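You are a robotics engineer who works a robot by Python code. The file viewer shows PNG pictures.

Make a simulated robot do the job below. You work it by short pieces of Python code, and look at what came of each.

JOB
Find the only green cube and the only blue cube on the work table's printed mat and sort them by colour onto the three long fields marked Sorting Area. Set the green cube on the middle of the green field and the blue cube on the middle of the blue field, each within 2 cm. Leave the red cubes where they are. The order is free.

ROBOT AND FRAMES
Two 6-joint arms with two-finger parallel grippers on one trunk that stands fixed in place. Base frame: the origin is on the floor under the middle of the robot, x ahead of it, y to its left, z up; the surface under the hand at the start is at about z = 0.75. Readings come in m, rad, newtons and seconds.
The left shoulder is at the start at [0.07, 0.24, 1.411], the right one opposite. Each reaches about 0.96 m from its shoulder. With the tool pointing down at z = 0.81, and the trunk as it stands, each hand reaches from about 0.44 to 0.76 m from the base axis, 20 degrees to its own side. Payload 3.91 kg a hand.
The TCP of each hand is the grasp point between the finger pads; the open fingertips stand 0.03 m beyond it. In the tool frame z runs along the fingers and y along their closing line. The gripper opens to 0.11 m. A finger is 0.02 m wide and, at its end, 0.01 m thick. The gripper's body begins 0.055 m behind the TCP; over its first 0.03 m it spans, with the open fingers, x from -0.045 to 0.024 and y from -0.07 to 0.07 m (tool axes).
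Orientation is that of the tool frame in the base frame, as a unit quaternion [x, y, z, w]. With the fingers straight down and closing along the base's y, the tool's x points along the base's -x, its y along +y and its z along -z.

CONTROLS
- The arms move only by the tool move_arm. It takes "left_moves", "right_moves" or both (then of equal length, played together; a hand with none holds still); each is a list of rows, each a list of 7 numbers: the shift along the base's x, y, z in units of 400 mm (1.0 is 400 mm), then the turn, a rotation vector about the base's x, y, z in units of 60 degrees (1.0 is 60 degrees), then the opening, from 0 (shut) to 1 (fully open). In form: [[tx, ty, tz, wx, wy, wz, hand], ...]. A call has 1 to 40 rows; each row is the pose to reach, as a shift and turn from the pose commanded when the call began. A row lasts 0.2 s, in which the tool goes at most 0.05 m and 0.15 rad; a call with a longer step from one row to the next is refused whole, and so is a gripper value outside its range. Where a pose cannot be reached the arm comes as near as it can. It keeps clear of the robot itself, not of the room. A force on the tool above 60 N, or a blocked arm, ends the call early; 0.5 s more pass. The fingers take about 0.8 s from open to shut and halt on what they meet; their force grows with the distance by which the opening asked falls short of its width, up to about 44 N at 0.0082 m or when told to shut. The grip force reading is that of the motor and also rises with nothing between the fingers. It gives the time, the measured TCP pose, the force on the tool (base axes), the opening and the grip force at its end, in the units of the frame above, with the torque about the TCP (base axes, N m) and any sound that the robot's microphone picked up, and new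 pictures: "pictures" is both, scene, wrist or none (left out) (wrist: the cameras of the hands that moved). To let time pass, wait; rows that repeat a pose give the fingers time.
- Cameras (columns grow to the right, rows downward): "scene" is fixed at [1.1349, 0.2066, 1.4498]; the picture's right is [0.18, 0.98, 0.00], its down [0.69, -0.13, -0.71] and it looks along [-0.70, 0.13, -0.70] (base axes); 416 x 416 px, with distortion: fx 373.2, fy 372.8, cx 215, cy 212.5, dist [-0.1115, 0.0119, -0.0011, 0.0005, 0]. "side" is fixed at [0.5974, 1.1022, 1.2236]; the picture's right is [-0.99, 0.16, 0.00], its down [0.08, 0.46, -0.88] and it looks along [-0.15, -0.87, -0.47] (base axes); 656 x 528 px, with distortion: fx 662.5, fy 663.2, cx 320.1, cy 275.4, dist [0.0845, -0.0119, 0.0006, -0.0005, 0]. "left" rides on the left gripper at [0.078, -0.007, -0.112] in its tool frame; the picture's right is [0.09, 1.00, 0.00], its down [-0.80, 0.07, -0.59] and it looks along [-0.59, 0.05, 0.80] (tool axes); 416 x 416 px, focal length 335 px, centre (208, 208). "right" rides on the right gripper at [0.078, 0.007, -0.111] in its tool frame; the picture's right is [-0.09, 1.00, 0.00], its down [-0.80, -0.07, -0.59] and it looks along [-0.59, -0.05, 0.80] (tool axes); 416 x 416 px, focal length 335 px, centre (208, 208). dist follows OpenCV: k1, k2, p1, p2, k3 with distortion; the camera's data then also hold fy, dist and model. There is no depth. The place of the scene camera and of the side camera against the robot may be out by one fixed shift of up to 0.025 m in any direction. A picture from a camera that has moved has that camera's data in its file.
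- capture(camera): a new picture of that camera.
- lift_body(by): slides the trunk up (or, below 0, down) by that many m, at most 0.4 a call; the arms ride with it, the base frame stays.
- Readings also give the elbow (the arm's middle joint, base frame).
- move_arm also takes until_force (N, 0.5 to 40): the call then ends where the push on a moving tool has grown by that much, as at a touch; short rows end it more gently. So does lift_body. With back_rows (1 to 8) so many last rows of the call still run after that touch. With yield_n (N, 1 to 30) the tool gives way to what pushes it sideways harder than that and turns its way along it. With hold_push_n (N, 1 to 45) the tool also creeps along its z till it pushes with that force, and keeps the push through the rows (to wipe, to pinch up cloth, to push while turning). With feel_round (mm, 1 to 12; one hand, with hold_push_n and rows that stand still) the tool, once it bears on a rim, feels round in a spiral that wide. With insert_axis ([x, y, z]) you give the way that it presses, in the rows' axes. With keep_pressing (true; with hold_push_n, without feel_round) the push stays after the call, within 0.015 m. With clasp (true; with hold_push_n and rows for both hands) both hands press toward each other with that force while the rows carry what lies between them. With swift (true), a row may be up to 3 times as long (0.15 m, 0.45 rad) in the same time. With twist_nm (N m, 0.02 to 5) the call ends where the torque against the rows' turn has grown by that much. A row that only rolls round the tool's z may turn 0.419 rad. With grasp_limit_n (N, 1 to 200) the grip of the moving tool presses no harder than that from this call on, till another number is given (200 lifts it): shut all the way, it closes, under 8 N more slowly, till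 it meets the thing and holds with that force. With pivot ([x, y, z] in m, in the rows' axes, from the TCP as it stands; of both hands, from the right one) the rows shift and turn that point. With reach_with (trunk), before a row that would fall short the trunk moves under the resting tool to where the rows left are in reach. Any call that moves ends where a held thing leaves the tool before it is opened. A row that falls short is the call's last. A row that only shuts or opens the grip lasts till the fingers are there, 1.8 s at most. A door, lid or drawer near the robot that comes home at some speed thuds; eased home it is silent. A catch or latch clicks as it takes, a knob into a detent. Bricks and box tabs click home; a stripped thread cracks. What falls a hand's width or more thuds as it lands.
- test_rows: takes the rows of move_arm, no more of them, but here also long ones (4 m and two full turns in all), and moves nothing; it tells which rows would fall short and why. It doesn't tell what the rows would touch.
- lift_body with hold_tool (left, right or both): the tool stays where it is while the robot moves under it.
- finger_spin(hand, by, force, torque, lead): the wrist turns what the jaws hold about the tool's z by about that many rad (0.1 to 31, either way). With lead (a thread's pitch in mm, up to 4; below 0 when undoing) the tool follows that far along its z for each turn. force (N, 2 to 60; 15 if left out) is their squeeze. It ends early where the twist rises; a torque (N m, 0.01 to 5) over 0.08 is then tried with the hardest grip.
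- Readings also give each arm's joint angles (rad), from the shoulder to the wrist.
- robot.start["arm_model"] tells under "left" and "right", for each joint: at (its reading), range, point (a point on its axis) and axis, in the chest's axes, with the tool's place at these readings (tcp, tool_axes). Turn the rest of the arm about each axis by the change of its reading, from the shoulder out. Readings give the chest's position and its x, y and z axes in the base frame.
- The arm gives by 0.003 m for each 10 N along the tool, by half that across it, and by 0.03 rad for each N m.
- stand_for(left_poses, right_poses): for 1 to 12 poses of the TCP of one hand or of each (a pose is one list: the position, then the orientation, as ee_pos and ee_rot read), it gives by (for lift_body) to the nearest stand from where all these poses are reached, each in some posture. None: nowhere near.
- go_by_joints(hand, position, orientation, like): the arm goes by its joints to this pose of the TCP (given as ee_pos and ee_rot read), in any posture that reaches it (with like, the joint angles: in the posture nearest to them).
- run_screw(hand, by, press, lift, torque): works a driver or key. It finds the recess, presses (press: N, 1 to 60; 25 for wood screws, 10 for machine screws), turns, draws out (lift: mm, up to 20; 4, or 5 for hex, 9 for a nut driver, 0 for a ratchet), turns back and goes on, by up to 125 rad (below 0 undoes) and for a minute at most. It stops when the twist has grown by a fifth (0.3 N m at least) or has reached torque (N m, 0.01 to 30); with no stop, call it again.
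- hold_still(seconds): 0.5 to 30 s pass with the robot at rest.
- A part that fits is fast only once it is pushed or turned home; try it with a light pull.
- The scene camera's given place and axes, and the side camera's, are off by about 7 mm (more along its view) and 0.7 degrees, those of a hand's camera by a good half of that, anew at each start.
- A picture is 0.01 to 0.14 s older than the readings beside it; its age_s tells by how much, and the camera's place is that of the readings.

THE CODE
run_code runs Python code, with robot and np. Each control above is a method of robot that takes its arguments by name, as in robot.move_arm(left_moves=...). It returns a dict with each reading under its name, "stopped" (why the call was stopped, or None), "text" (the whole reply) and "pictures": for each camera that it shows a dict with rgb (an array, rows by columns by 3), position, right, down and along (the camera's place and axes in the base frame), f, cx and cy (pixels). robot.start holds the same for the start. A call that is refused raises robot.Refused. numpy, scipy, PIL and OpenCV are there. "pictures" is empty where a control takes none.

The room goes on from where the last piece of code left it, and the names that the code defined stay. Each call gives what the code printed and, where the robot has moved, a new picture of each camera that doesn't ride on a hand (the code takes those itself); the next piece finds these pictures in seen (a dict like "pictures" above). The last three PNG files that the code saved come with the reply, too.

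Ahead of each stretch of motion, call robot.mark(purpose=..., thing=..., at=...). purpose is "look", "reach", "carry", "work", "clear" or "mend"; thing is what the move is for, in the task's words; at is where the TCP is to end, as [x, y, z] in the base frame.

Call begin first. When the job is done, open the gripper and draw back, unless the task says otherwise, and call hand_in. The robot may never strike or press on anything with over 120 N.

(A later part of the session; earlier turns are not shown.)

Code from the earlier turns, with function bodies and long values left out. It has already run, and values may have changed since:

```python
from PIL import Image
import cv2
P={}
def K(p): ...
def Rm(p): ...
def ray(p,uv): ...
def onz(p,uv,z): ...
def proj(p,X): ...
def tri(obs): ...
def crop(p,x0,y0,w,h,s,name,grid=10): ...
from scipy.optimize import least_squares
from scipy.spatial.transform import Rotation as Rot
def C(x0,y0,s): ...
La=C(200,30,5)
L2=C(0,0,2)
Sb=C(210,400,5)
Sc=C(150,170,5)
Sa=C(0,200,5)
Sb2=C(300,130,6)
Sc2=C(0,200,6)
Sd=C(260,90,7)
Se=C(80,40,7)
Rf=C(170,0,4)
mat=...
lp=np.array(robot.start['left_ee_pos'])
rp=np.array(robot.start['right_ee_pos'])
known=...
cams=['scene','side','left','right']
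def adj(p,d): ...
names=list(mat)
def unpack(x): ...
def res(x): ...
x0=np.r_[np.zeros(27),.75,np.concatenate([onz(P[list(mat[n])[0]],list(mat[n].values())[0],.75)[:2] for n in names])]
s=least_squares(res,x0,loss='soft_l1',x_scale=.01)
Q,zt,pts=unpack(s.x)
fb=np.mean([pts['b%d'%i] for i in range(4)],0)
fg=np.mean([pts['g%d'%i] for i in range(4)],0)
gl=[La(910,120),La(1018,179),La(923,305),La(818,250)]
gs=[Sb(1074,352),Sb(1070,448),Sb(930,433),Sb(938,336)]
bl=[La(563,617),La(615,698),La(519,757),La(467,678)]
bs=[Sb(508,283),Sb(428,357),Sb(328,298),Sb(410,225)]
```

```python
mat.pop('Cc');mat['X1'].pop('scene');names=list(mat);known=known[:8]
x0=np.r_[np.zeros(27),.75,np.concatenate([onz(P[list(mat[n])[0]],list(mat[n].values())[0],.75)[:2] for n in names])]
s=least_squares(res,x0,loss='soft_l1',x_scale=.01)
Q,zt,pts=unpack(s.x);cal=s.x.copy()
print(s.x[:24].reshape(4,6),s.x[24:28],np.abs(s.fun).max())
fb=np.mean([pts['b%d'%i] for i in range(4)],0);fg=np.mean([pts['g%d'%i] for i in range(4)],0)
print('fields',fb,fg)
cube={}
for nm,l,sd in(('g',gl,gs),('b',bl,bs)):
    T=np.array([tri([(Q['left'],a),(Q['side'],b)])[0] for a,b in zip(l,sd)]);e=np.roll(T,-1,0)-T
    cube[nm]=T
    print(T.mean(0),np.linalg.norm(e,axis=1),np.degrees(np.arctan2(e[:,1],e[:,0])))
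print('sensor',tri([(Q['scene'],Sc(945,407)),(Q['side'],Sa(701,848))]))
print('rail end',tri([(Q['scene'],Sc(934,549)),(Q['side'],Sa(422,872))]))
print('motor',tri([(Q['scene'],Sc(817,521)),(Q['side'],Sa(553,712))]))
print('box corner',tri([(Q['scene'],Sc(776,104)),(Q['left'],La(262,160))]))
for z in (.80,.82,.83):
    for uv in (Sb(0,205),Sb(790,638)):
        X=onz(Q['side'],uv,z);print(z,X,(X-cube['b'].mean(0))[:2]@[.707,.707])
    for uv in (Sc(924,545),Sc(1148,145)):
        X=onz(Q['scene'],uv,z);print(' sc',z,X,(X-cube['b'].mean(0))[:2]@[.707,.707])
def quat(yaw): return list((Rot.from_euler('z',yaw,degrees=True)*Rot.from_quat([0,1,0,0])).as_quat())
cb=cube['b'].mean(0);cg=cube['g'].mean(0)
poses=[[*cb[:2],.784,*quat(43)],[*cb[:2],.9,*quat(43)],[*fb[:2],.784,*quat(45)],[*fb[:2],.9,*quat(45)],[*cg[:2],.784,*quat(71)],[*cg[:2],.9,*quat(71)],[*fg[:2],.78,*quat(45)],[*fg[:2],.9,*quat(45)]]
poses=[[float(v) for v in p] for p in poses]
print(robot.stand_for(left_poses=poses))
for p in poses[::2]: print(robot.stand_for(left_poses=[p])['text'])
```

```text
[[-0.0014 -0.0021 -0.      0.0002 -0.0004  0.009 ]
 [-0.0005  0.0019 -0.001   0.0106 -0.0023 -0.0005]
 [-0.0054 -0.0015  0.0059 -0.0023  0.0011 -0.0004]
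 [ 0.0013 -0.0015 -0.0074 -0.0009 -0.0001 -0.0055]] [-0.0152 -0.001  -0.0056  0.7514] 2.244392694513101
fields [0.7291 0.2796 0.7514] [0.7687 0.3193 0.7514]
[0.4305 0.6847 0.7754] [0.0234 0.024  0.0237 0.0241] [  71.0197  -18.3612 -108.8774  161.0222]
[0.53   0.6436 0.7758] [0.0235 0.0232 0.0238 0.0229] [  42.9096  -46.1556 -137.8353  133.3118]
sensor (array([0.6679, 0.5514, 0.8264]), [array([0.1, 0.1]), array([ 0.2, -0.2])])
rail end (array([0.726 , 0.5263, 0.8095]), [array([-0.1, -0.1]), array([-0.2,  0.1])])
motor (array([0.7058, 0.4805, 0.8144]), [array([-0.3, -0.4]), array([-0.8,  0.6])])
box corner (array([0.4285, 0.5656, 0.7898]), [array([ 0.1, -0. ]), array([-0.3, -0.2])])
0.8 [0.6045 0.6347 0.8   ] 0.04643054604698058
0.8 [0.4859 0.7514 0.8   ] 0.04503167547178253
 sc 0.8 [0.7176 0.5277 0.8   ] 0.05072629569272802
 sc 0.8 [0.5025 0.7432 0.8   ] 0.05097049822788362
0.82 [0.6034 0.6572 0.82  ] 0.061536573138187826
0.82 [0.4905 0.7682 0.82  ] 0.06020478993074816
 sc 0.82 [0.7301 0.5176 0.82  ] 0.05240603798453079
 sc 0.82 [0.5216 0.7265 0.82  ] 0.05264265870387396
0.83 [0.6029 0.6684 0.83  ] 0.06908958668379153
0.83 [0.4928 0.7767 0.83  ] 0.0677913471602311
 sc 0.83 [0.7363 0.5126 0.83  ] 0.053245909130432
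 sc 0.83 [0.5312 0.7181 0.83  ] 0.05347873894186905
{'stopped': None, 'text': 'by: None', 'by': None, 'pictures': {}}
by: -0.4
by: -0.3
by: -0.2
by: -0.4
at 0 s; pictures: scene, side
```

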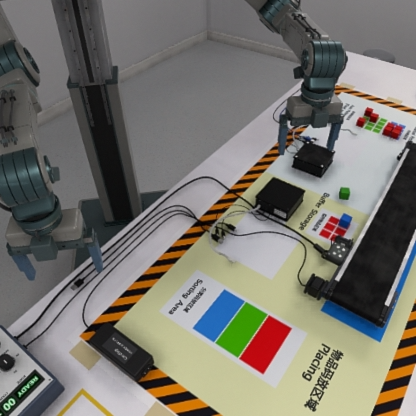

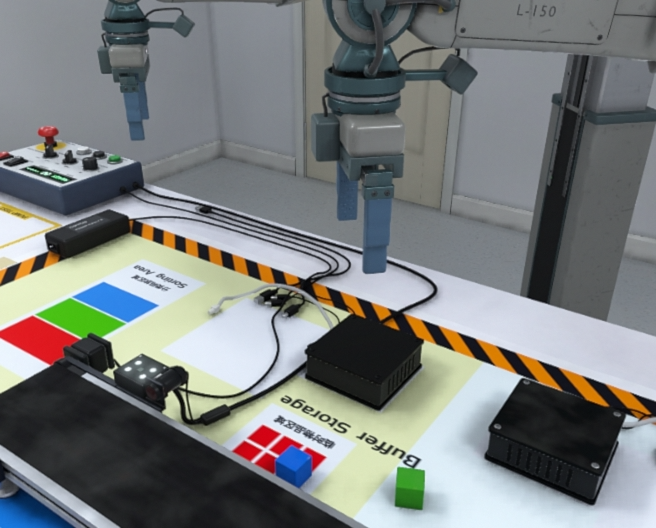

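```python
AM=robot.start['arm_model'];ch0=np.array(robot.start['chest position']);chR=np.array(robot.start['chest axes']).T
def fk(h,q,dz=0):
    m=AM[h];R=np.eye(3);t=np.zeros(3);J=[]
    for i in range(7):
        p=np.array(m['point'][i]);a=np.array(m['axis'][i])
        J.append(R@p+t)
        if i==2: continue
        Ri=Rot.from_rotvec(a/np.linalg.norm(a)*(q[i]-m['at'][i])).as_matrix()
        t=t+R@(p-Ri@p);R=R@Ri
    o=ch0+[0,0,dz]
    return o+chR@(R@np.array(m['tcp'])+t),chR@R@np.array(m['tool_axes']).T,np.array(J)@chR.T+o
idx=[0,1,3,4,5,6]
def ik(h,pos,R,dz,q0):
    rg=np.array(AM[h]['range'])[idx]
    def f(x):
        q=np.zeros(7);q[idx]=x;p,Rr,_=fk(h,q,dz)
        return np.r_[p-off[h]-pos,.2*Rot.from_matrix(Rr@R.T).as_rotvec()]
    s=least_squares(f,np.clip(np.array(q0)[idx],rg[:,0]+1e-3,rg[:,1]-1e-3),bounds=(rg[:,0],rg[:,1]))
    q=np.zeros(7);q[idx]=s.x;return q,np.linalg.norm(s.fun)
qL=np.array(robot.start['left_joint angles']);qR=np.array(robot.start['right_joint angles'])
off={'left':fk('left',qL)[0]-lp,'right':fk('right',qR)[0]-rp};print(off,fk('left',qL)[1])
def ori(yaw,tilt=0): # tilt>0: fingers lean outward along the hand's heading, about the closing line
    return (Rot.from_euler('z',yaw,degrees=True)*Rot.from_euler('y',-tilt,degrees=True)*Rot.from_quat([0,1,0,0])).as_matrix()
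for dz in(0,-.1,-.15,-.2,-.25,-.3,-.35,-.4):
    print('dz',dz,'right',ik('right',rp,ori(0),dz,qR))
    for nm,xy,yaw in(('cb',cb,43),('cg',cg,71),('fb',fb,45),('fg',fg,45)):
        o=[]
        for z in(.785,.89):
            q,e=ik('left',np.r_[xy[:2],z],ori(yaw),dz,qL);o+=[np.round(q,2),round(e,4)]
        print('  ',nm,*o)
```

```text
{'left': array([-0.0031, -0.0004,  0.0023]), 'right': array([-0.003 , -0.0003,  0.0022])} [[-1.      0.      0.0017]
 [ 0.0001  1.      0.0009]
 [-0.0017  0.0009 -1.    ]]
dz 0 right (array([ 0.742 , -0.3741,  0.    ,  0.8234, -0.2729, -1.6001,  0.2515]), np.float64(8.546738664427131e-10))
   cb [ 0.48  0.59  0.    0.6   0.56 -1.22  0.24] 0.0 [ 0.35  0.71  0.    1.02  0.66 -1.49  0.4 ] 0.0
   cg [ 0.17  0.74  0.    0.87  0.79 -1.22  0.76] 0.0 [ 0.03  0.92  0.    1.21  0.94 -1.38  0.95] 0.0
   fb [ 0.93  0.05  0.    0.1   0.03 -1.    0.73] 0.0131 [ 0.77  0.05  0.    0.72  0.04 -1.49  0.74] 0.0
   fg [ 0.95  0.09  0.    0.1   0.06 -0.93  0.68] 0.0417 [ 1.08  0.1   0.    0.1   0.05 -1.18  0.68] 0.002
dz -0.1 right (array([ 0.7841, -0.4014,  0.    ,  1.0221, -0.2779, -1.8427,  0.2166]), np.float64(0.0040863172822935044))
   cb [ 0.35  0.71  0.    1.01  0.66 -1.48  0.39] 0.0 [ 0.34  0.83  0.    1.24  0.77 -1.68  0.51] 0.0
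   cg [ 0.03  0.91  0.    1.19  0.94 -1.37  0.94] 0.0 [-0.06  1.14  0.    1.41  1.15 -1.44  1.09] 0.0
   fb [ 0.77  0.05  0.    0.7   0.04 -1.47  0.74] 0.0 [ 0.77  0.06  0.    0.99  0.04 -1.77  0.75] 0.0
   fg [ 1.07  0.1   0.    0.1   0.05 -1.17  0.68] 0.0036 [ 0.92  0.11  0.    0.7   0.07 -1.63  0.7 ] 0.0
dz -0.15 right (array([ 0.8365, -0.4014,  0.    ,  1.0721, -0.2527, -1.9506,  0.2132]), np.float64(0.009570228522528474))
   cb [ 0.34  0.76  0.    1.13  0.71 -1.58  0.45] 0.0 [ 0.37  0.88  0.    1.31  0.83 -1.77  0.55] 0.0
   cg [-0.01  1.01  0.    1.31  1.03 -1.42  1.01] 0.0 [-0.12  1.28  0.    1.48  1.29 -1.43  1.15] 0.0
   fb [ 0.76  0.06  0.    0.87  0.04 -1.63  0.75] 0.0 [ 0.8   0.06  0.    1.08  0.05 -1.88  0.75] 0.0
   fg [ 0.95  0.11  0.    0.5   0.06 -1.46  0.69] 0.0 [ 0.94  0.12  0.    0.82  0.07 -1.76  0.7 ] 0.0
dz -0.2 right (array([ 0.8951, -0.4014,  0.    ,  1.0979, -0.2307, -2.0071,  0.2177]), np.float64(0.016757455744938476))
   cb [ 0.34  0.82  0.    1.23  0.77 -1.67  0.5 ] 0.0 [ 0.41  0.93  0.    1.37  0.87 -1.86  0.58] 0.0
   cg [-0.06  1.13  0.    1.4   1.14 -1.44  1.08] 0.0 [-0.25  1.49  0.    1.53  1.5  -1.31  1.2 ] 0.0
   fb [ 0.77  0.06  0.    0.98  0.04 -1.76  0.75] 0.0 [ 0.85  0.07  0.    1.14  0.05 -1.99  0.76] 0.0
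   fg [ 0.92  0.11  0.    0.69  0.07 -1.62  0.7 ] 0.0 [ 0.97  0.12  0.    0.89  0.07 -1.87  0.71] 0.0
dz -0.25 right (array([ 0.9593, -0.4014,  0.    ,  1.099 , -0.2106, -2.0071,  0.228 ]), np.float64(0.03562589092764526))
   cb [ 0.36  0.88  0.    1.31  0.82 -1.76  0.55] 0.0 [ 0.47  0.97  0.    1.41  0.91 -1.95  0.6 ] 0.0
   cg [-0.11  1.26  0.    1.47  1.27 -1.43  1.14] 0.0 [-0.21  1.57  0.    1.53  1.58 -1.39  1.2 ] 0.009
   fb [ 0.8   0.06  0.    1.07  0.05 -1.87  0.75] 0.0 [ 0.89  0.07  0.    1.18  0.05 -2.01  0.76] 0.0189
   fg [ 0.93  0.12  0.    0.81  0.07 -1.74  0.7 ] 0.0 [ 1.02  0.12  0.    0.94  0.07 -1.96  0.71] 0.0
dz -0.3 right (array([ 1.0389, -0.4014,  0.    ,  1.0761, -0.1892, -2.0071,  0.2451]), np.float64(0.054183379047797006))
   cb [ 0.4   0.93  0.    1.36  0.87 -1.85  0.58] 0.0 [ 0.53  1.01  0.    1.44  0.95 -2.01  0.63] 0.0051
   cg [-0.22  1.46  0.    1.53  1.47 -1.34  1.19] 0.0 [-0.08  1.57  0.    1.53  1.58 -1.54  1.2 ] 0.0142
   fb [ 0.84  0.07  0.    1.14  0.05 -1.98  0.75] 0.0 [ 0.94  0.07  0.    1.2   0.06 -2.01  0.76] 0.0403
   fg [ 0.97  0.12  0.    0.89  0.07 -1.85  0.71] 0.0 [ 1.08  0.12  0.    0.94  0.07 -2.01  0.7 ] 0.0091
dz -0.35 right (array([ 1.1489, -0.4014,  0.    ,  0.9996, -0.1641, -2.0071,  0.2742]), np.float64(0.07033192125720408))
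   cb [ 0.47  0.96  0.    1.4   0.9  -1.94  0.6 ] 0.0 [ 0.56  1.08  0.    1.49  1.04 -2.01  0.67] 0.0188
   cg [-0.22  1.57  0.    1.53  1.58 -1.37  1.2 ] 0.0082 [ 0.06  1.57  0.    1.53  1.57 -1.68  1.2 ] 0.0146
   fb [ 0.89  0.07  0.    1.17  0.05 -2.01  0.76] 0.0166 [ 1.01  0.07  0.    1.2   0.06 -2.01  0.76] 0.0598
   fg [ 1.01  0.12  0.    0.94  0.07 -1.95  0.71] 0.0 [ 1.18  0.12  0.    0.87  0.06 -2.01  0.7 ] 0.0266
dz -0.4 right (array([ 1.7312, -0.3702,  0.    ,  0.0349,  0.0591, -1.9806,  0.377 ]), np.float64(0.06833020285665348))
   cb [ 0.53  1.    0.    1.43  0.94 -2.01  0.62] 0.0037 [ 0.6   1.14  0.    1.52  1.13 -2.01  0.71] 0.0331
   cg [-0.09  1.57  0.    1.53  1.58 -1.53  1.2 ] 0.0139 [ 0.19  1.57  0.    1.53  1.56 -1.8   1.2 ] 0.01
   fb [ 0.94  0.07  0.    1.2   0.06 -2.01  0.76] 0.0383 [ 1.09  0.07  0.    1.16  0.06 -2.01  0.75] 0.077
   fg [ 1.08  0.12  0.    0.94  0.07 -2.01  0.71] 0.0072 [ 1.35  0.12  0.    0.66  0.03 -2.01  0.68] 0.0393
at 0 s; pictures: none, as the robot has not moved
```

```python
def row(p0,yaw0,p,yaw,g): return [*map(float,(np.array(p)-p0)/.4),0.,0.,float((yaw-yaw0)/60),float(g)]
for nm,xy,yaw in(('cb',cb,43),('cg',cg,71),('cg',cg,-19),('fb',fb,45),('fg',fg,45)):
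    r=robot.test_rows(left_moves=[row(lp,0,[*xy[:2],z],yaw,.6) for z in(.89,.785)])
    print(nm,yaw,r['text'])
print(robot.test_rows(right_moves=[row(rp,0,rp+[-.03,-.05,.12],0,1)])['text'])
for d in([0,-.03,0],[-.03,-.05,-.03],[0,0,-.05],[0,-.02,-.05]):
    print(d,ik('right',rp+d,ori(0),-.15,qR))
```

```text
cb 43 every row is in reach
cg 71 every row is in reach
cg -19 every row is in reach
fb 45 left hand would fall short: row 2 (row 2: the arm is stretched; short by 0.033 m and 0.0 rad; the last pose is in reach with the trunk moved by -0.05 m; with reach_with the robot looks for a place from which the rows are in reach)
fg 45 left hand would fall short: row 1, 2 (row 1: the arm is stretched; short by 0.006 m and 0.017 rad; the last pose is in reach with the trunk moved by -0.15 m; with reach_with the robot looks for a place from which the rows are in reach)
right hand would fall short: row 1 (row 1: the arm would meet the robot's body; short by 0.121 m and 0.0 rad; no clear posture reaches the last pose from here; it does with the tool turned by [0.262, 0.0, 0.0] rad about the base axes; with reach_with the robot looks for a place from which the rows are in reach)
[0, -0.03, 0] (array([ 0.802 , -0.3822,  0.    ,  1.1497, -0.2858, -1.974 ,  0.1668]), np.float64(2.141459513684996e-09))
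[-0.03, -0.05, -0.03] (array([ 0.6817, -0.3756,  0.    ,  1.2855, -0.3163, -1.9837,  0.1133]), np.float64(1.6934011159357627e-07))
[0, 0, -0.05] (array([ 0.7841, -0.4014,  0.    ,  1.0221, -0.2779, -1.8427,  0.2166]), np.float64(0.004086317282509507))
[0, -0.02, -0.05] (array([ 0.7629, -0.3837,  0.    ,  1.0715, -0.2863, -1.8606,  0.1885]), np.float64(1.0372579009359533e-10))
at 0 s; pictures: scene, side
```

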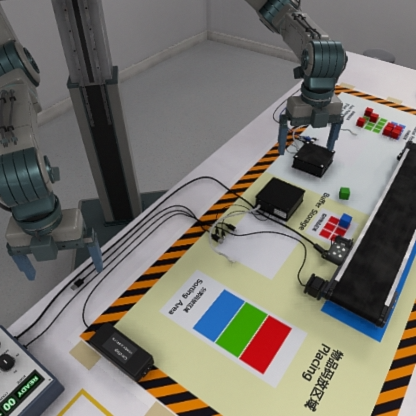

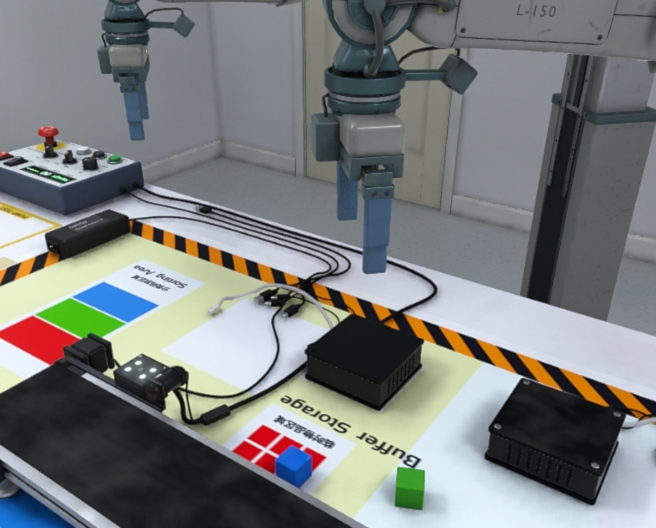

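```python
for d in([0,-.03,.08],[0,-.05,.1],[0,-.08,.1],[0,0,.08],[0.01,-.02,.09],[0,-.1,.08],[0,-.05,0],[-.05,-.15,.1],[-.1,-.2,.1]):
    d=np.array(d)
    print(d,robot.test_rows(right_moves=[row(rp,0,rp+d*t,0,1) for t in np.linspace(0,1,7)[1:]])['text'])
print('panel corner',onz(Q['right'],L2(80,240),.76),onz(Q['right'],L2(35,295),.81),onz(Q['right'],L2(388,432),.752))
print('start btn',tri([(Q['right'],L2(65,395)),(Q['side'],(114.5,157.5))]))
print('psu',tri([(Q['right'],Rf(497,591)),(Q['scene'],Sc2(685,795))]))
print('table edge',onz(Q['scene'],Sc2(50,770),.751),onz(Q['scene'],Sc2(940,0),.751))
```

```text
[ 0.   -0.03  0.08] every row is in reach
[ 0.   -0.05  0.1 ] every row is in reach
[ 0.   -0.08  0.1 ] every row is in reach
[0.   0.   0.08] right hand would fall short: row 2, 3, 4, 5, 6 (row 2: the arm would meet the robot's body; short by 0.011 m and 0.0 rad; no clear posture reaches the last pose from here; it does with the tool turned by [0.262, 0.0, 0.0] rad about the base axes; with reach_with the robot looks for a place from which the rows are in reach)
[ 0.01 -0.02  0.09] every row is in reach
[ 0.   -0.1   0.08] every row is in reach
[ 0.   -0.05  0.  ] every row is in reach
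[-0.05 -0.15  0.1 ] right hand would fall short: row 6 (row 6: joint 5 at its end (1 is at the shoulder); short by 0.011 m and 0.0 rad; no clear posture reaches the last pose from here; it does with the tool turned by [-0.262, 0.0, 0.0] rad about the base axes; with reach_with the robot looks for a place from which the rows are in reach)
[-0.1 -0.2  0.1] right hand would fall short: row 1, 2, 3, 4, 5, 6 (row 1: the arm would meet the robot's body; short by 0.017 m and 0.0 rad; no clear posture reaches the last pose from here; it does with the tool turned by [0.192, -0.192, 0.0] rad about the base axes; with reach_with the robot looks for a place from which the rows are in reach)
panel corner [ 0.717 -0.151  0.76 ] [ 0.7195 -0.149   0.81  ] [ 0.8429 -0.0281  0.752 ]
start btn (array([ 0.7631, -0.1534,  0.814 ]), [array([-0. , -0.5]), array([-0.2, -0.1])])
psu (array([0.7531, 0.0695, 0.7836]), [array([-1.3,  0.5]), array([ 0.5, -0.3])])
table edge [ 0.6955 -0.1617  0.751 ] [0.355  0.1722 0.751 ]
at 0 s; pictures: scene, side
```

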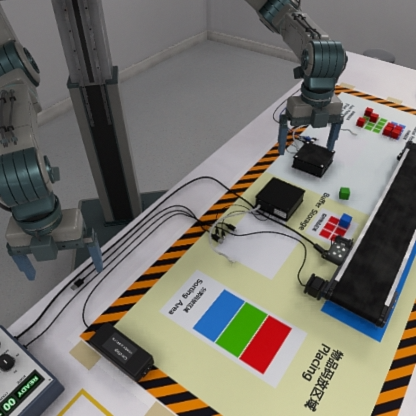

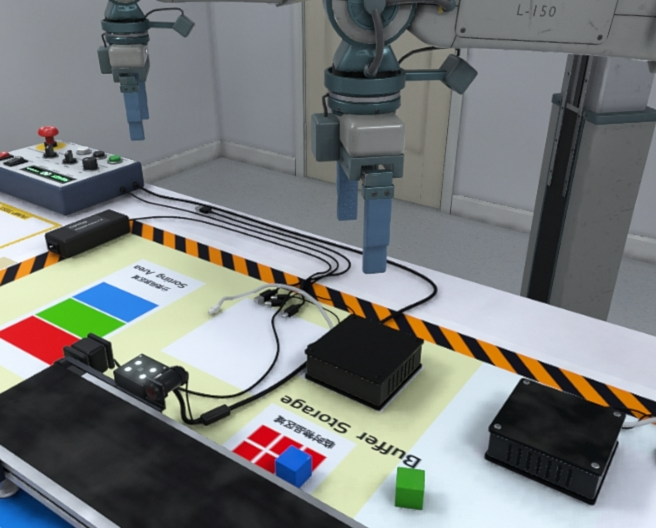

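```python
def ease(n):
    t=np.linspace(0,1,n+1)[1:];return t*t*(3-2*t)
G=.55
cmd={'p':lp.copy(),'yaw':0.,'g':1.}
tgt=np.r_[cb[0],cb[1]-.001,lp[2]+.005]
E=ease(8)
Lr=[row(lp,0,lp+(tgt-lp)*t,43*t,1+(G-1)*t) for t in E]
Rr=[row(rp,0,rp+np.array([0,-.045,.10])*t,0,1) for t in E]
tr=robot.test_rows(left_moves=Lr,right_moves=Rr)['text'];print(tr)
if 'every row' in tr:
    robot.mark(purpose='reach',thing='blue cube',at=[float(tgt[0]),float(tgt[1]),.786])
    r=robot.move_arm(left_moves=Lr,right_moves=Rr,pictures='wrist');print(r['text'])
    cmd.update(p=tgt,yaw=43.,g=G)
    r1=r
    im=cv2.resize(r['pictures']['left']['rgb'],None,fx=2.5,fy=2.5,interpolation=cv2.INTER_CUBIC)
    for u in proj(r['pictures']['left'],np.r_[cube['b'],cube['g']]): cv2.circle(im,tuple(int(v) for v in (u+.5)*2.5),3,(255,0,255),-1)
    Image.fromarray(im).save('left.png')
```

```text
every row is in reach
clock: 2.8
left_ee_pos: [0.5301, 0.6443, 0.9732]
left_ee_rot: [-0.366, 0.931, 0.003, -0.001]
left_wrist_force: [0.2, 0.1, 0.2]
left_ft_torque: [0.0, -0.01, 0.0]
left_gripper_width: 0.0622
left_gripper_force: 0.1
left_joint angles: [0.328, 0.813, 0.0, 1.229, 0.757, -1.655, 0.501]
left_elbow: [0.178, 0.5376, 1.1526]
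right_ee_pos: [0.6915, -0.0405, 1.0411]
right_ee_rot: [0.0, 1.0, -0.002, -0.001]
right_wrist_force: [-0.2, -0.7, -0.8]
right_ft_torque: [-0.03, 0.01, -0.02]
right_gripper_width: 0.1099
right_gripper_force: 0.1
right_joint angles: [0.742, -0.346, 0.0, 1.127, -0.267, -1.888, 0.154]
right_elbow: [0.3447, -0.101, 1.1445]
left joints allow a turn about the tool's z of: [3.491, -2.443]
right joints allow a turn about the tool's z of: [2.793, -3.142]
trunk travel left (down, up): [-0.906, 0.034]
chest position: [0.0038, 0.0039, 1.4098]
chest axes: [[1.0, 0.0, -0.003], [0.0, 1.0, -0.0021], [0.003, 0.0021, 1.0]]
at 3 s; pictures: scene, side, left.png
```

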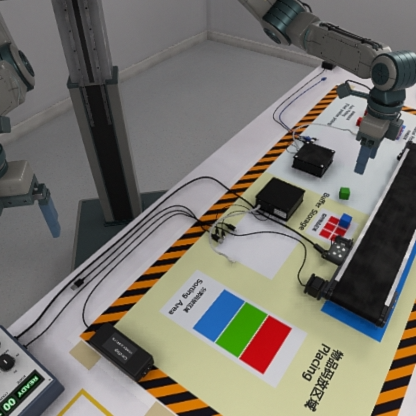

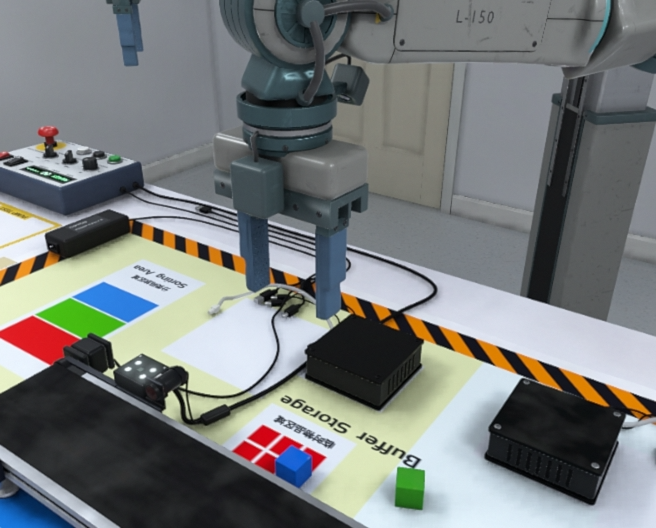

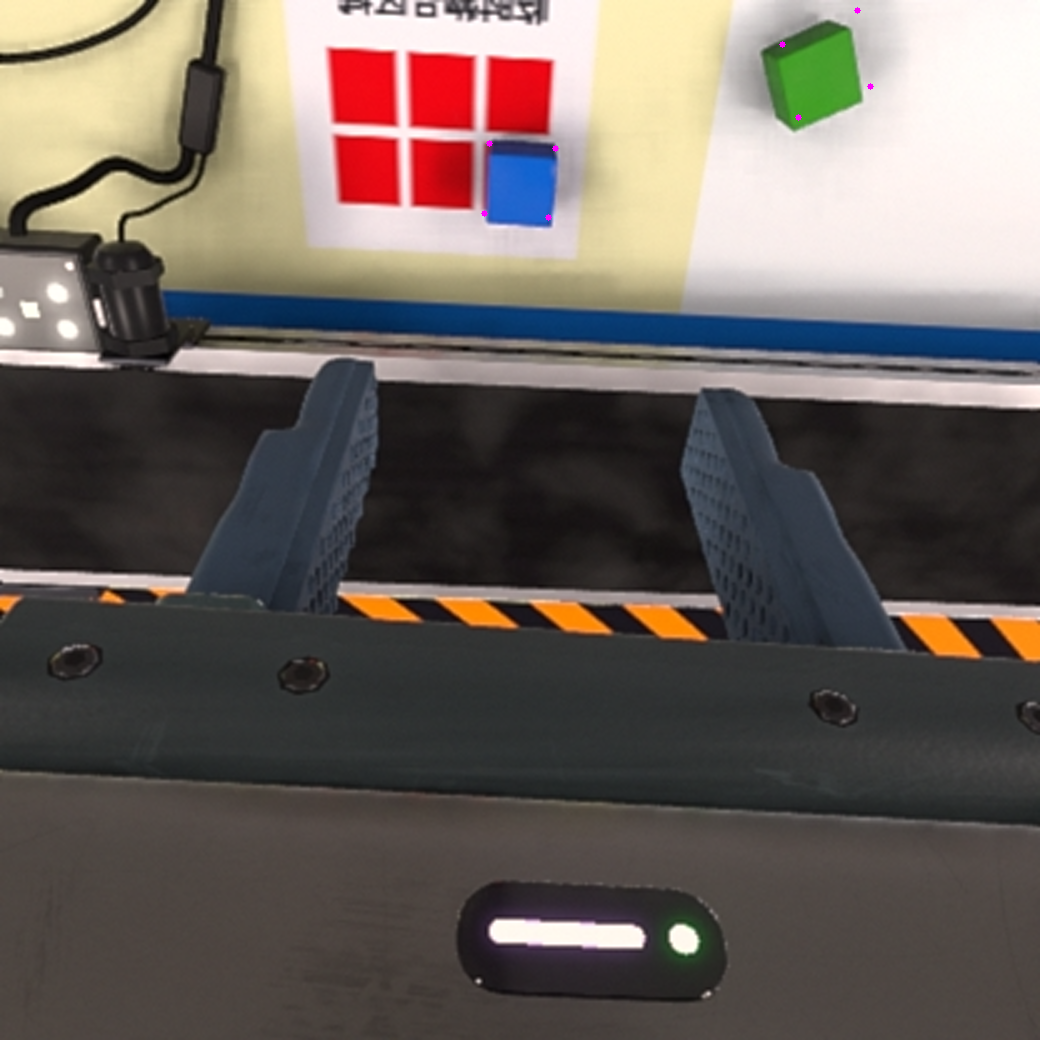

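```python
r=robot.lift_body(by=-.15);print(r['text'])
r2=r
def adjL(p):
    # carry the start's correction of the left camera along with the hand
    T=Rm(p).T@Rm(P['left']);d=cal[12:18]
    return adj(p,np.r_[T@d[:3],T@d[3:]])
def show(p,X,name='left.png',s=2.5):
    im=cv2.resize(p['rgb'],None,fx=s,fy=s,interpolation=cv2.INTER_CUBIC)
    for u in proj(p,X):
        if np.abs(u).max()<2000: cv2.circle(im,tuple(int(v) for v in (u+.5)*s),3,(255,0,255),-1)
    Image.fromarray(im).save(name)
pl2=robot.capture(camera='left')['pictures']['left']
show(adjL(pl2),np.r_[cube['b'],cube['g']])
def fixed(c):
    q=dict(Q[c]);q['rgb']=robot.capture(camera=c)['pictures'][c]['rgb'];return q
def tips(r):
    R=Rot.from_quat(r['left_ee_rot']).as_matrix();w=r['left_gripper_width']/2
    return np.array([np.array(r['left_ee_pos'])+R@[a,b,.03] for a in(-.01,.01) for b in(-w,w)])
show(fixed('side'),np.r_[tips(r),cube['b']],'side.png',2)
```

```text
clock: 5.3
left_ee_pos: [0.5287, 0.6433, 0.8248]
left_ee_rot: [-0.366, 0.931, 0.002, -0.001]
left_wrist_force: [0.8, 0.4, -0.2]
left_ft_torque: [0.03, -0.02, 0.0]
left_gripper_width: 0.0622
left_gripper_force: 0.0
left_joint angles: [0.328, 0.815, 0.0, 1.229, 0.757, -1.655, 0.499]
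left_elbow: [0.1812, 0.5405, 1.0014]
right_ee_pos: [0.6921, -0.0411, 0.894]
right_ee_rot: [0.0, 1.0, -0.001, -0.001]
right_wrist_force: [0.6, -0.4, 0.0]
right_ft_torque: [0.01, -0.01, 0.02]
right_gripper_width: 0.1099
right_gripper_force: 0.1
right_joint angles: [0.744, -0.346, 0.0, 1.127, -0.267, -1.888, 0.154]
right_elbow: [0.3465, -0.1008, 0.9907]
trunk travel left (down, up): [-0.756, 0.184]
chest position: [0.0031, 0.0017, 1.2609]
chest axes: [[1.0, 0.0, -0.0028], [0.0, 1.0, -0.0019], [0.0028, 0.0019, 1.0]]
at 5 s; pictures: scene, side, left.png, side.png
```

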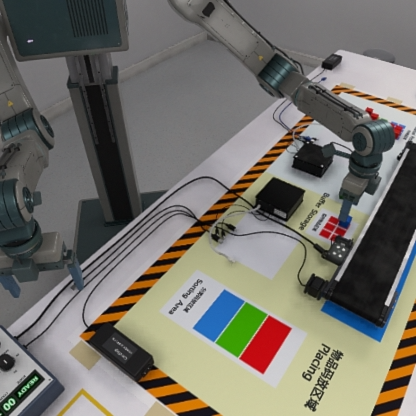

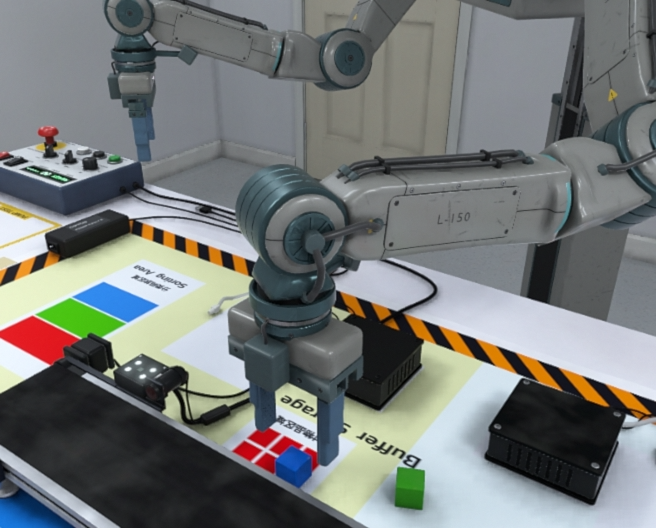

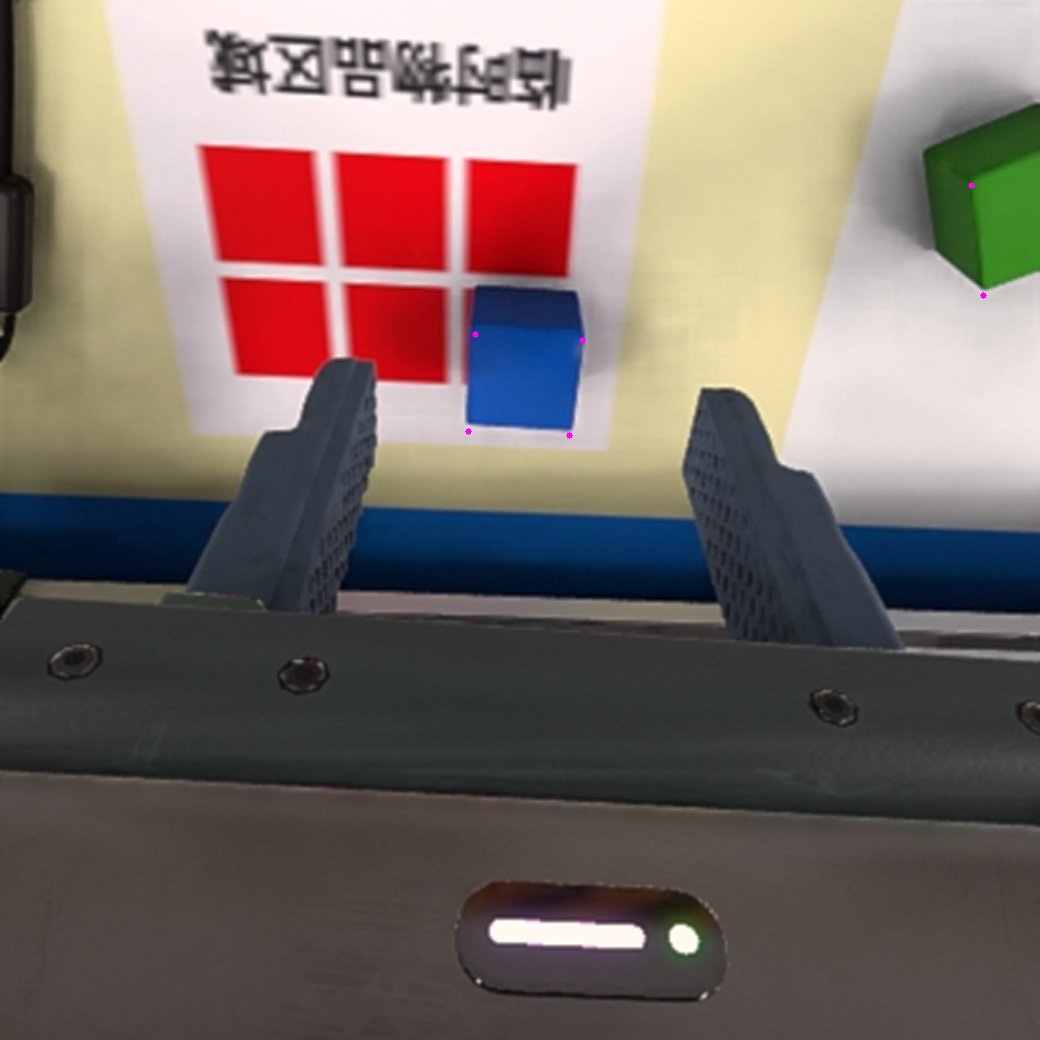

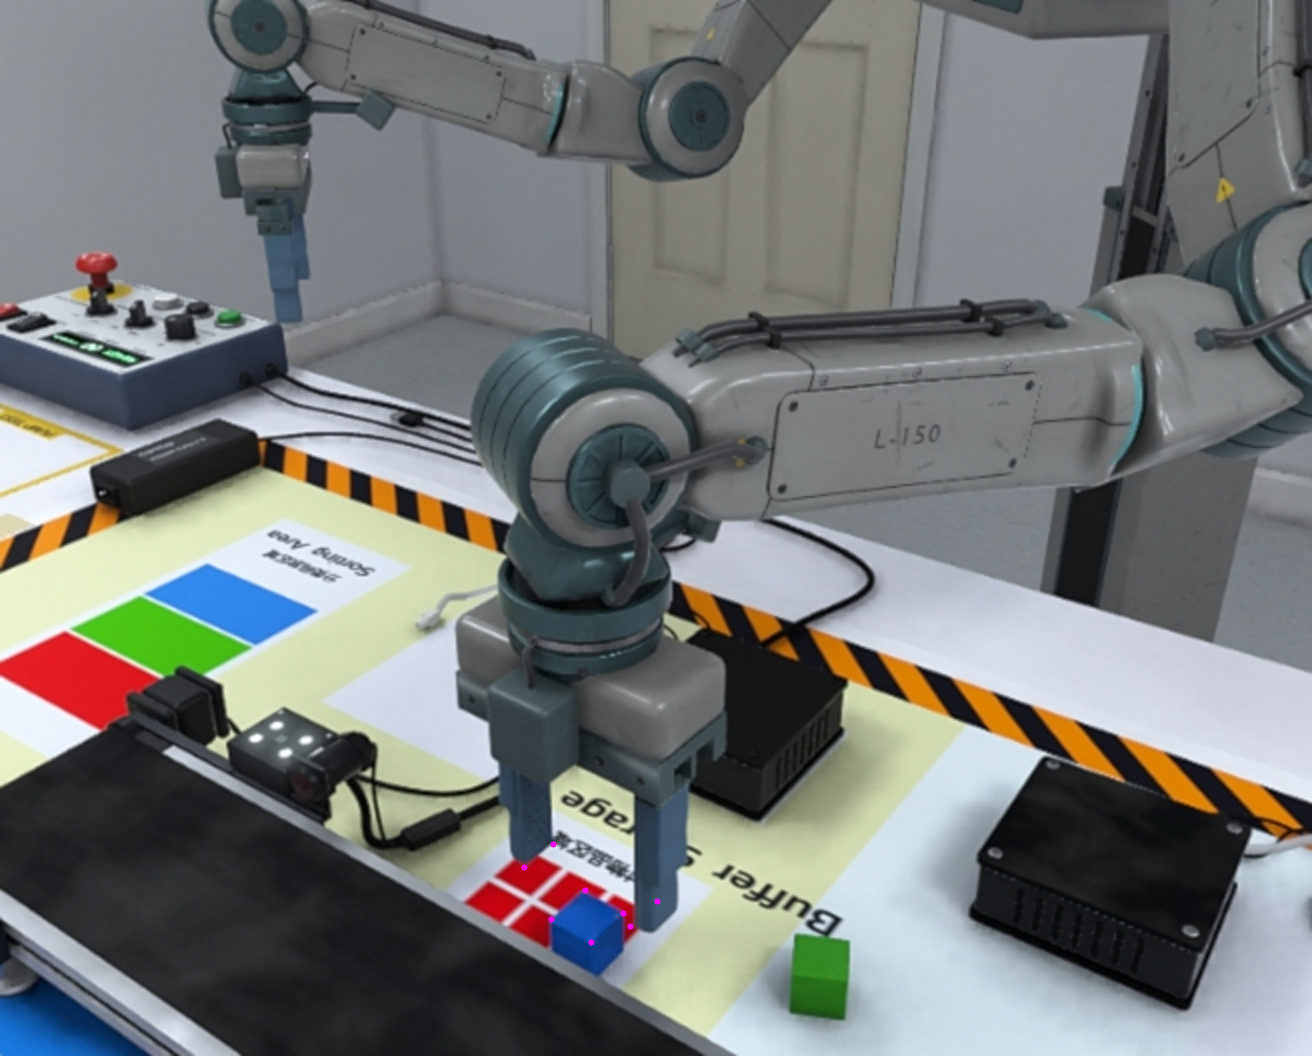

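```python
p0=np.array(r['left_ee_pos']);t1=p0+[0,-.0005,-.0375]
rows=[row(p0,43,p0+(t1-p0)*t,43,G) for t in ease(4)]+[row(p0,43,t1,43,0)]
robot.mark(purpose='reach',thing='blue cube',at=t1.tolist())
r=robot.move_arm(left_moves=rows,grasp_limit_n=20,pictures='wrist');print(r['text'])
rgb_=r
show(adjL(r['pictures']['left']),cube['b'])
```

```text
clock: 9.3
left_ee_pos: [0.5289, 0.6412, 0.7877]
left_ee_rot: [-0.365, 0.931, 0.001, -0.003]
left_wrist_force: [0.5, 0.1, 0.6]
left_ft_torque: [-0.02, 0.02, 0.03]
left_gripper_width: 0.0243
left_gripper_force: 17.0
left_joint angles: [0.332, 0.768, 0.0, 1.148, 0.714, -1.59, 0.459]
left_elbow: [0.1842, 0.5242, 0.9884]
right_ee_pos: [0.692, -0.0415, 0.8936]
right_ee_rot: [0.0, 1.0, -0.002, -0.001]
right_wrist_force: [0.3, -0.1, 0.0]
right_ft_torque: [0.03, -0.01, -0.02]
right_gripper_width: 0.1099
right_gripper_force: 0.2
right_joint angles: [0.744, -0.346, 0.0, 1.124, -0.267, -1.887, 0.155]
right_elbow: [0.3465, -0.1008, 0.9907]
left joints allow a turn about the tool's z of: [3.316, -2.443]
trunk travel left (down, up): [-0.756, 0.184]
chest position: [0.0035, 0.0018, 1.2609]
chest axes: [[1.0, 0.0, -0.0031], [0.0, 1.0, -0.002], [0.0031, 0.002, 1.0]]
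at 9 s; pictures: scene, side, left.png
```

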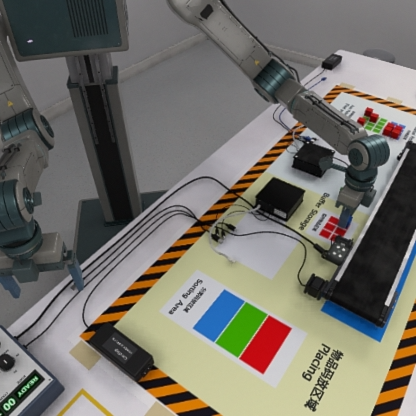

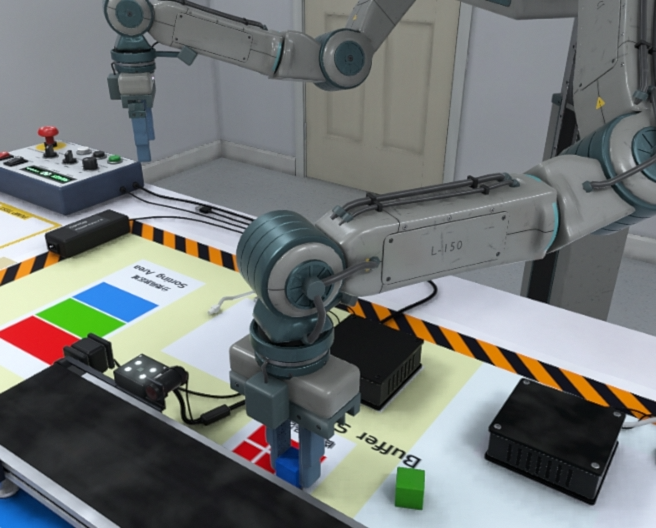

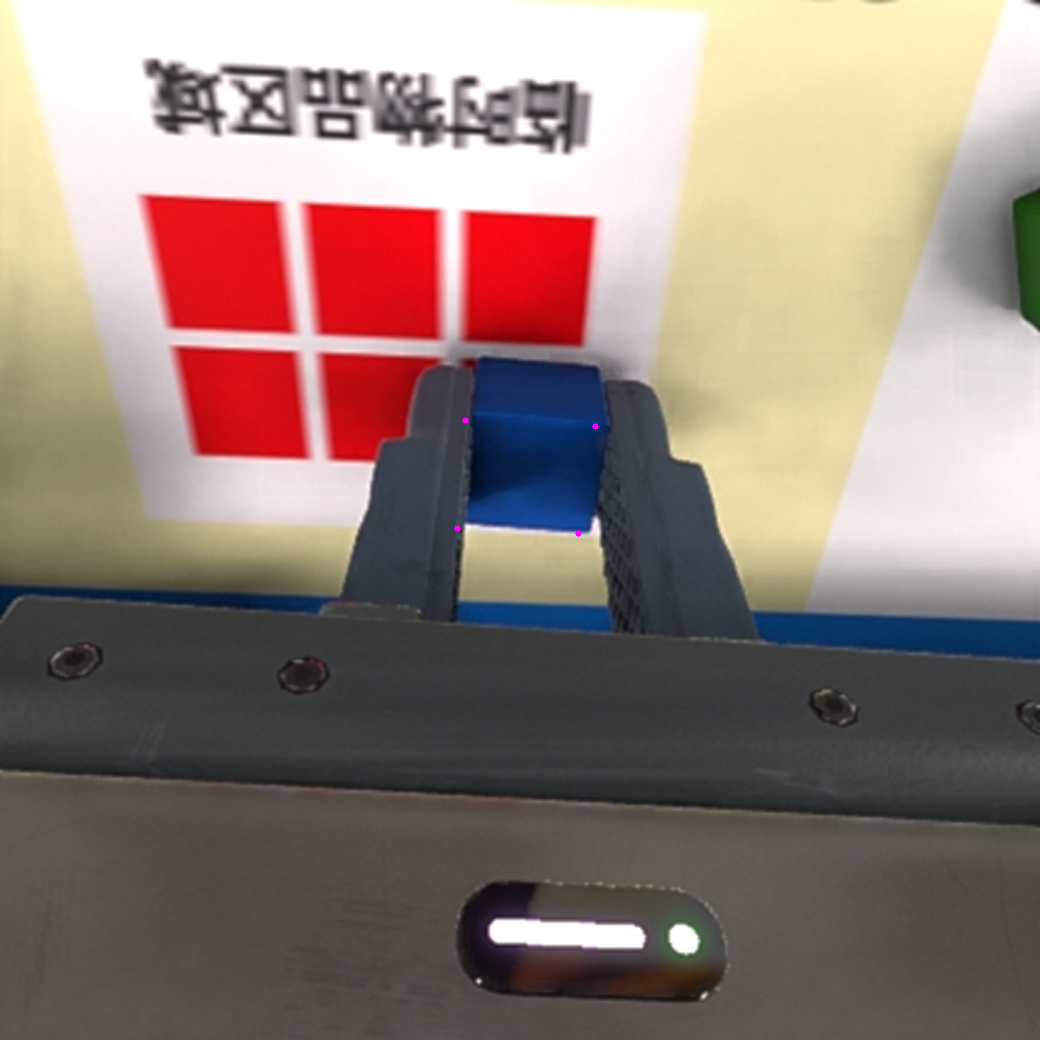

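```python
def arc(p0,p1,zc0,zc1,n):
    # cubic Bezier that leaves and arrives vertically, eased along its length
    c=np.array([p0,[p0[0],p0[1],zc0],[p1[0],p1[1],zc1],p1]);u=np.linspace(0,1,400)[:,None]
    B=(1-u)**3*c[0]+3*u*(1-u)**2*c[1]+3*u*u*(1-u)*c[2]+u**3*c[3]
    L=np.r_[0,np.cumsum(np.linalg.norm(np.diff(B,axis=0),axis=1))]
    v=np.minimum(1,np.minimum((np.arange(n)+.7)/3,(n-np.arange(n)-.4)/3.5));S=np.cumsum(v)/v.sum()
    return np.array([np.interp(S*L[-1],L,B[:,k]) for k in range(3)]).T,S
p0=np.array(r['left_ee_pos']);zg=p0[2]
t1=np.r_[fb[0],fb[1]-.001,zg+.018]
W,S=arc(p0,t1,.94,.92,15);print(W,np.linalg.norm(np.diff(W,axis=0),axis=1).max())
rows=[row(p0,43,w,43+2*t,0) for w,t in zip(W,S)]
tr=robot.test_rows(left_moves=rows+[row(p0,43,np.r_[fb[:2],zg-.005],45,0),row(p0,43,np.r_[fg[:2],zg-.005],45,0)])['text'];print(tr)
if 'every row' in tr:
    robot.mark(purpose='carry',thing='blue cube',at=[float(t1[0]),float(t1[1]),float(zg)])
    r=robot.move_arm(left_moves=rows,pictures='wrist');print(r['text'])
    FC=np.array([pts[k+str(i)] for k in 'bg' for i in range(4)]+[fb,fg])
    show(adjL(r['pictures']['left']),FC)
    show(fixed('scene'),np.r_[FC,tips(r)],'scene.png',3)
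```

```text
[[0.5292 0.6407 0.7974]
 [0.5323 0.6351 0.8199]
 [0.5433 0.6151 0.8491]
 [0.5603 0.5843 0.871 ]
 [0.5793 0.55   0.8846]
 [0.599  0.5143 0.8926]
 [0.619  0.4781 0.8963]
 [0.639  0.4418 0.8962]
 [0.659  0.4055 0.8925]
 [0.6787 0.3698 0.8849]
 [0.6979 0.3352 0.8725]
 [0.7155 0.3032 0.8528]
 [0.7257 0.2848 0.8305]
 [0.7288 0.2791 0.8128]
 [0.7291 0.2786 0.8057]] 0.04152506194645249
every row is in reach
clock: 12.7
left_ee_pos: [0.7289, 0.2796, 0.8041]
left_ee_rot: [-0.382, 0.924, -0.001, -0.003]
left_wrist_force: [-0.4, 0.4, 0.5]
left_ft_torque: [0.01, 0.0, 0.0]
left_gripper_width: 0.0243
left_gripper_force: 17.7
left_joint angles: [0.759, 0.061, 0.0, 0.92, 0.045, -1.681, 0.747]
left_elbow: [0.3645, 0.2656, 0.9768]
right_ee_pos: [0.6921, -0.0417, 0.8934]
right_ee_rot: [0.0, 1.0, -0.001, -0.001]
right_wrist_force: [0.0, -0.3, -0.4]
right_ft_torque: [-0.03, -0.01, 0.0]
right_gripper_width: 0.1099
right_gripper_force: 0.1
right_joint angles: [0.742, -0.347, 0.0, 1.127, -0.271, -1.888, 0.155]
right_elbow: [0.3442, -0.099, 0.9919]
left joints allow a turn about the tool's z of: [3.665, -2.269]
trunk travel left (down, up): [-0.756, 0.184]
chest position: [0.0048, 0.0016, 1.2607]
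chest axes: [[1.0, -0.0001, -0.004], [0.0001, 1.0, -0.0008], [0.004, 0.0008, 1.0]]
at 13 s; pictures: scene, side, left.png, scene.png
```

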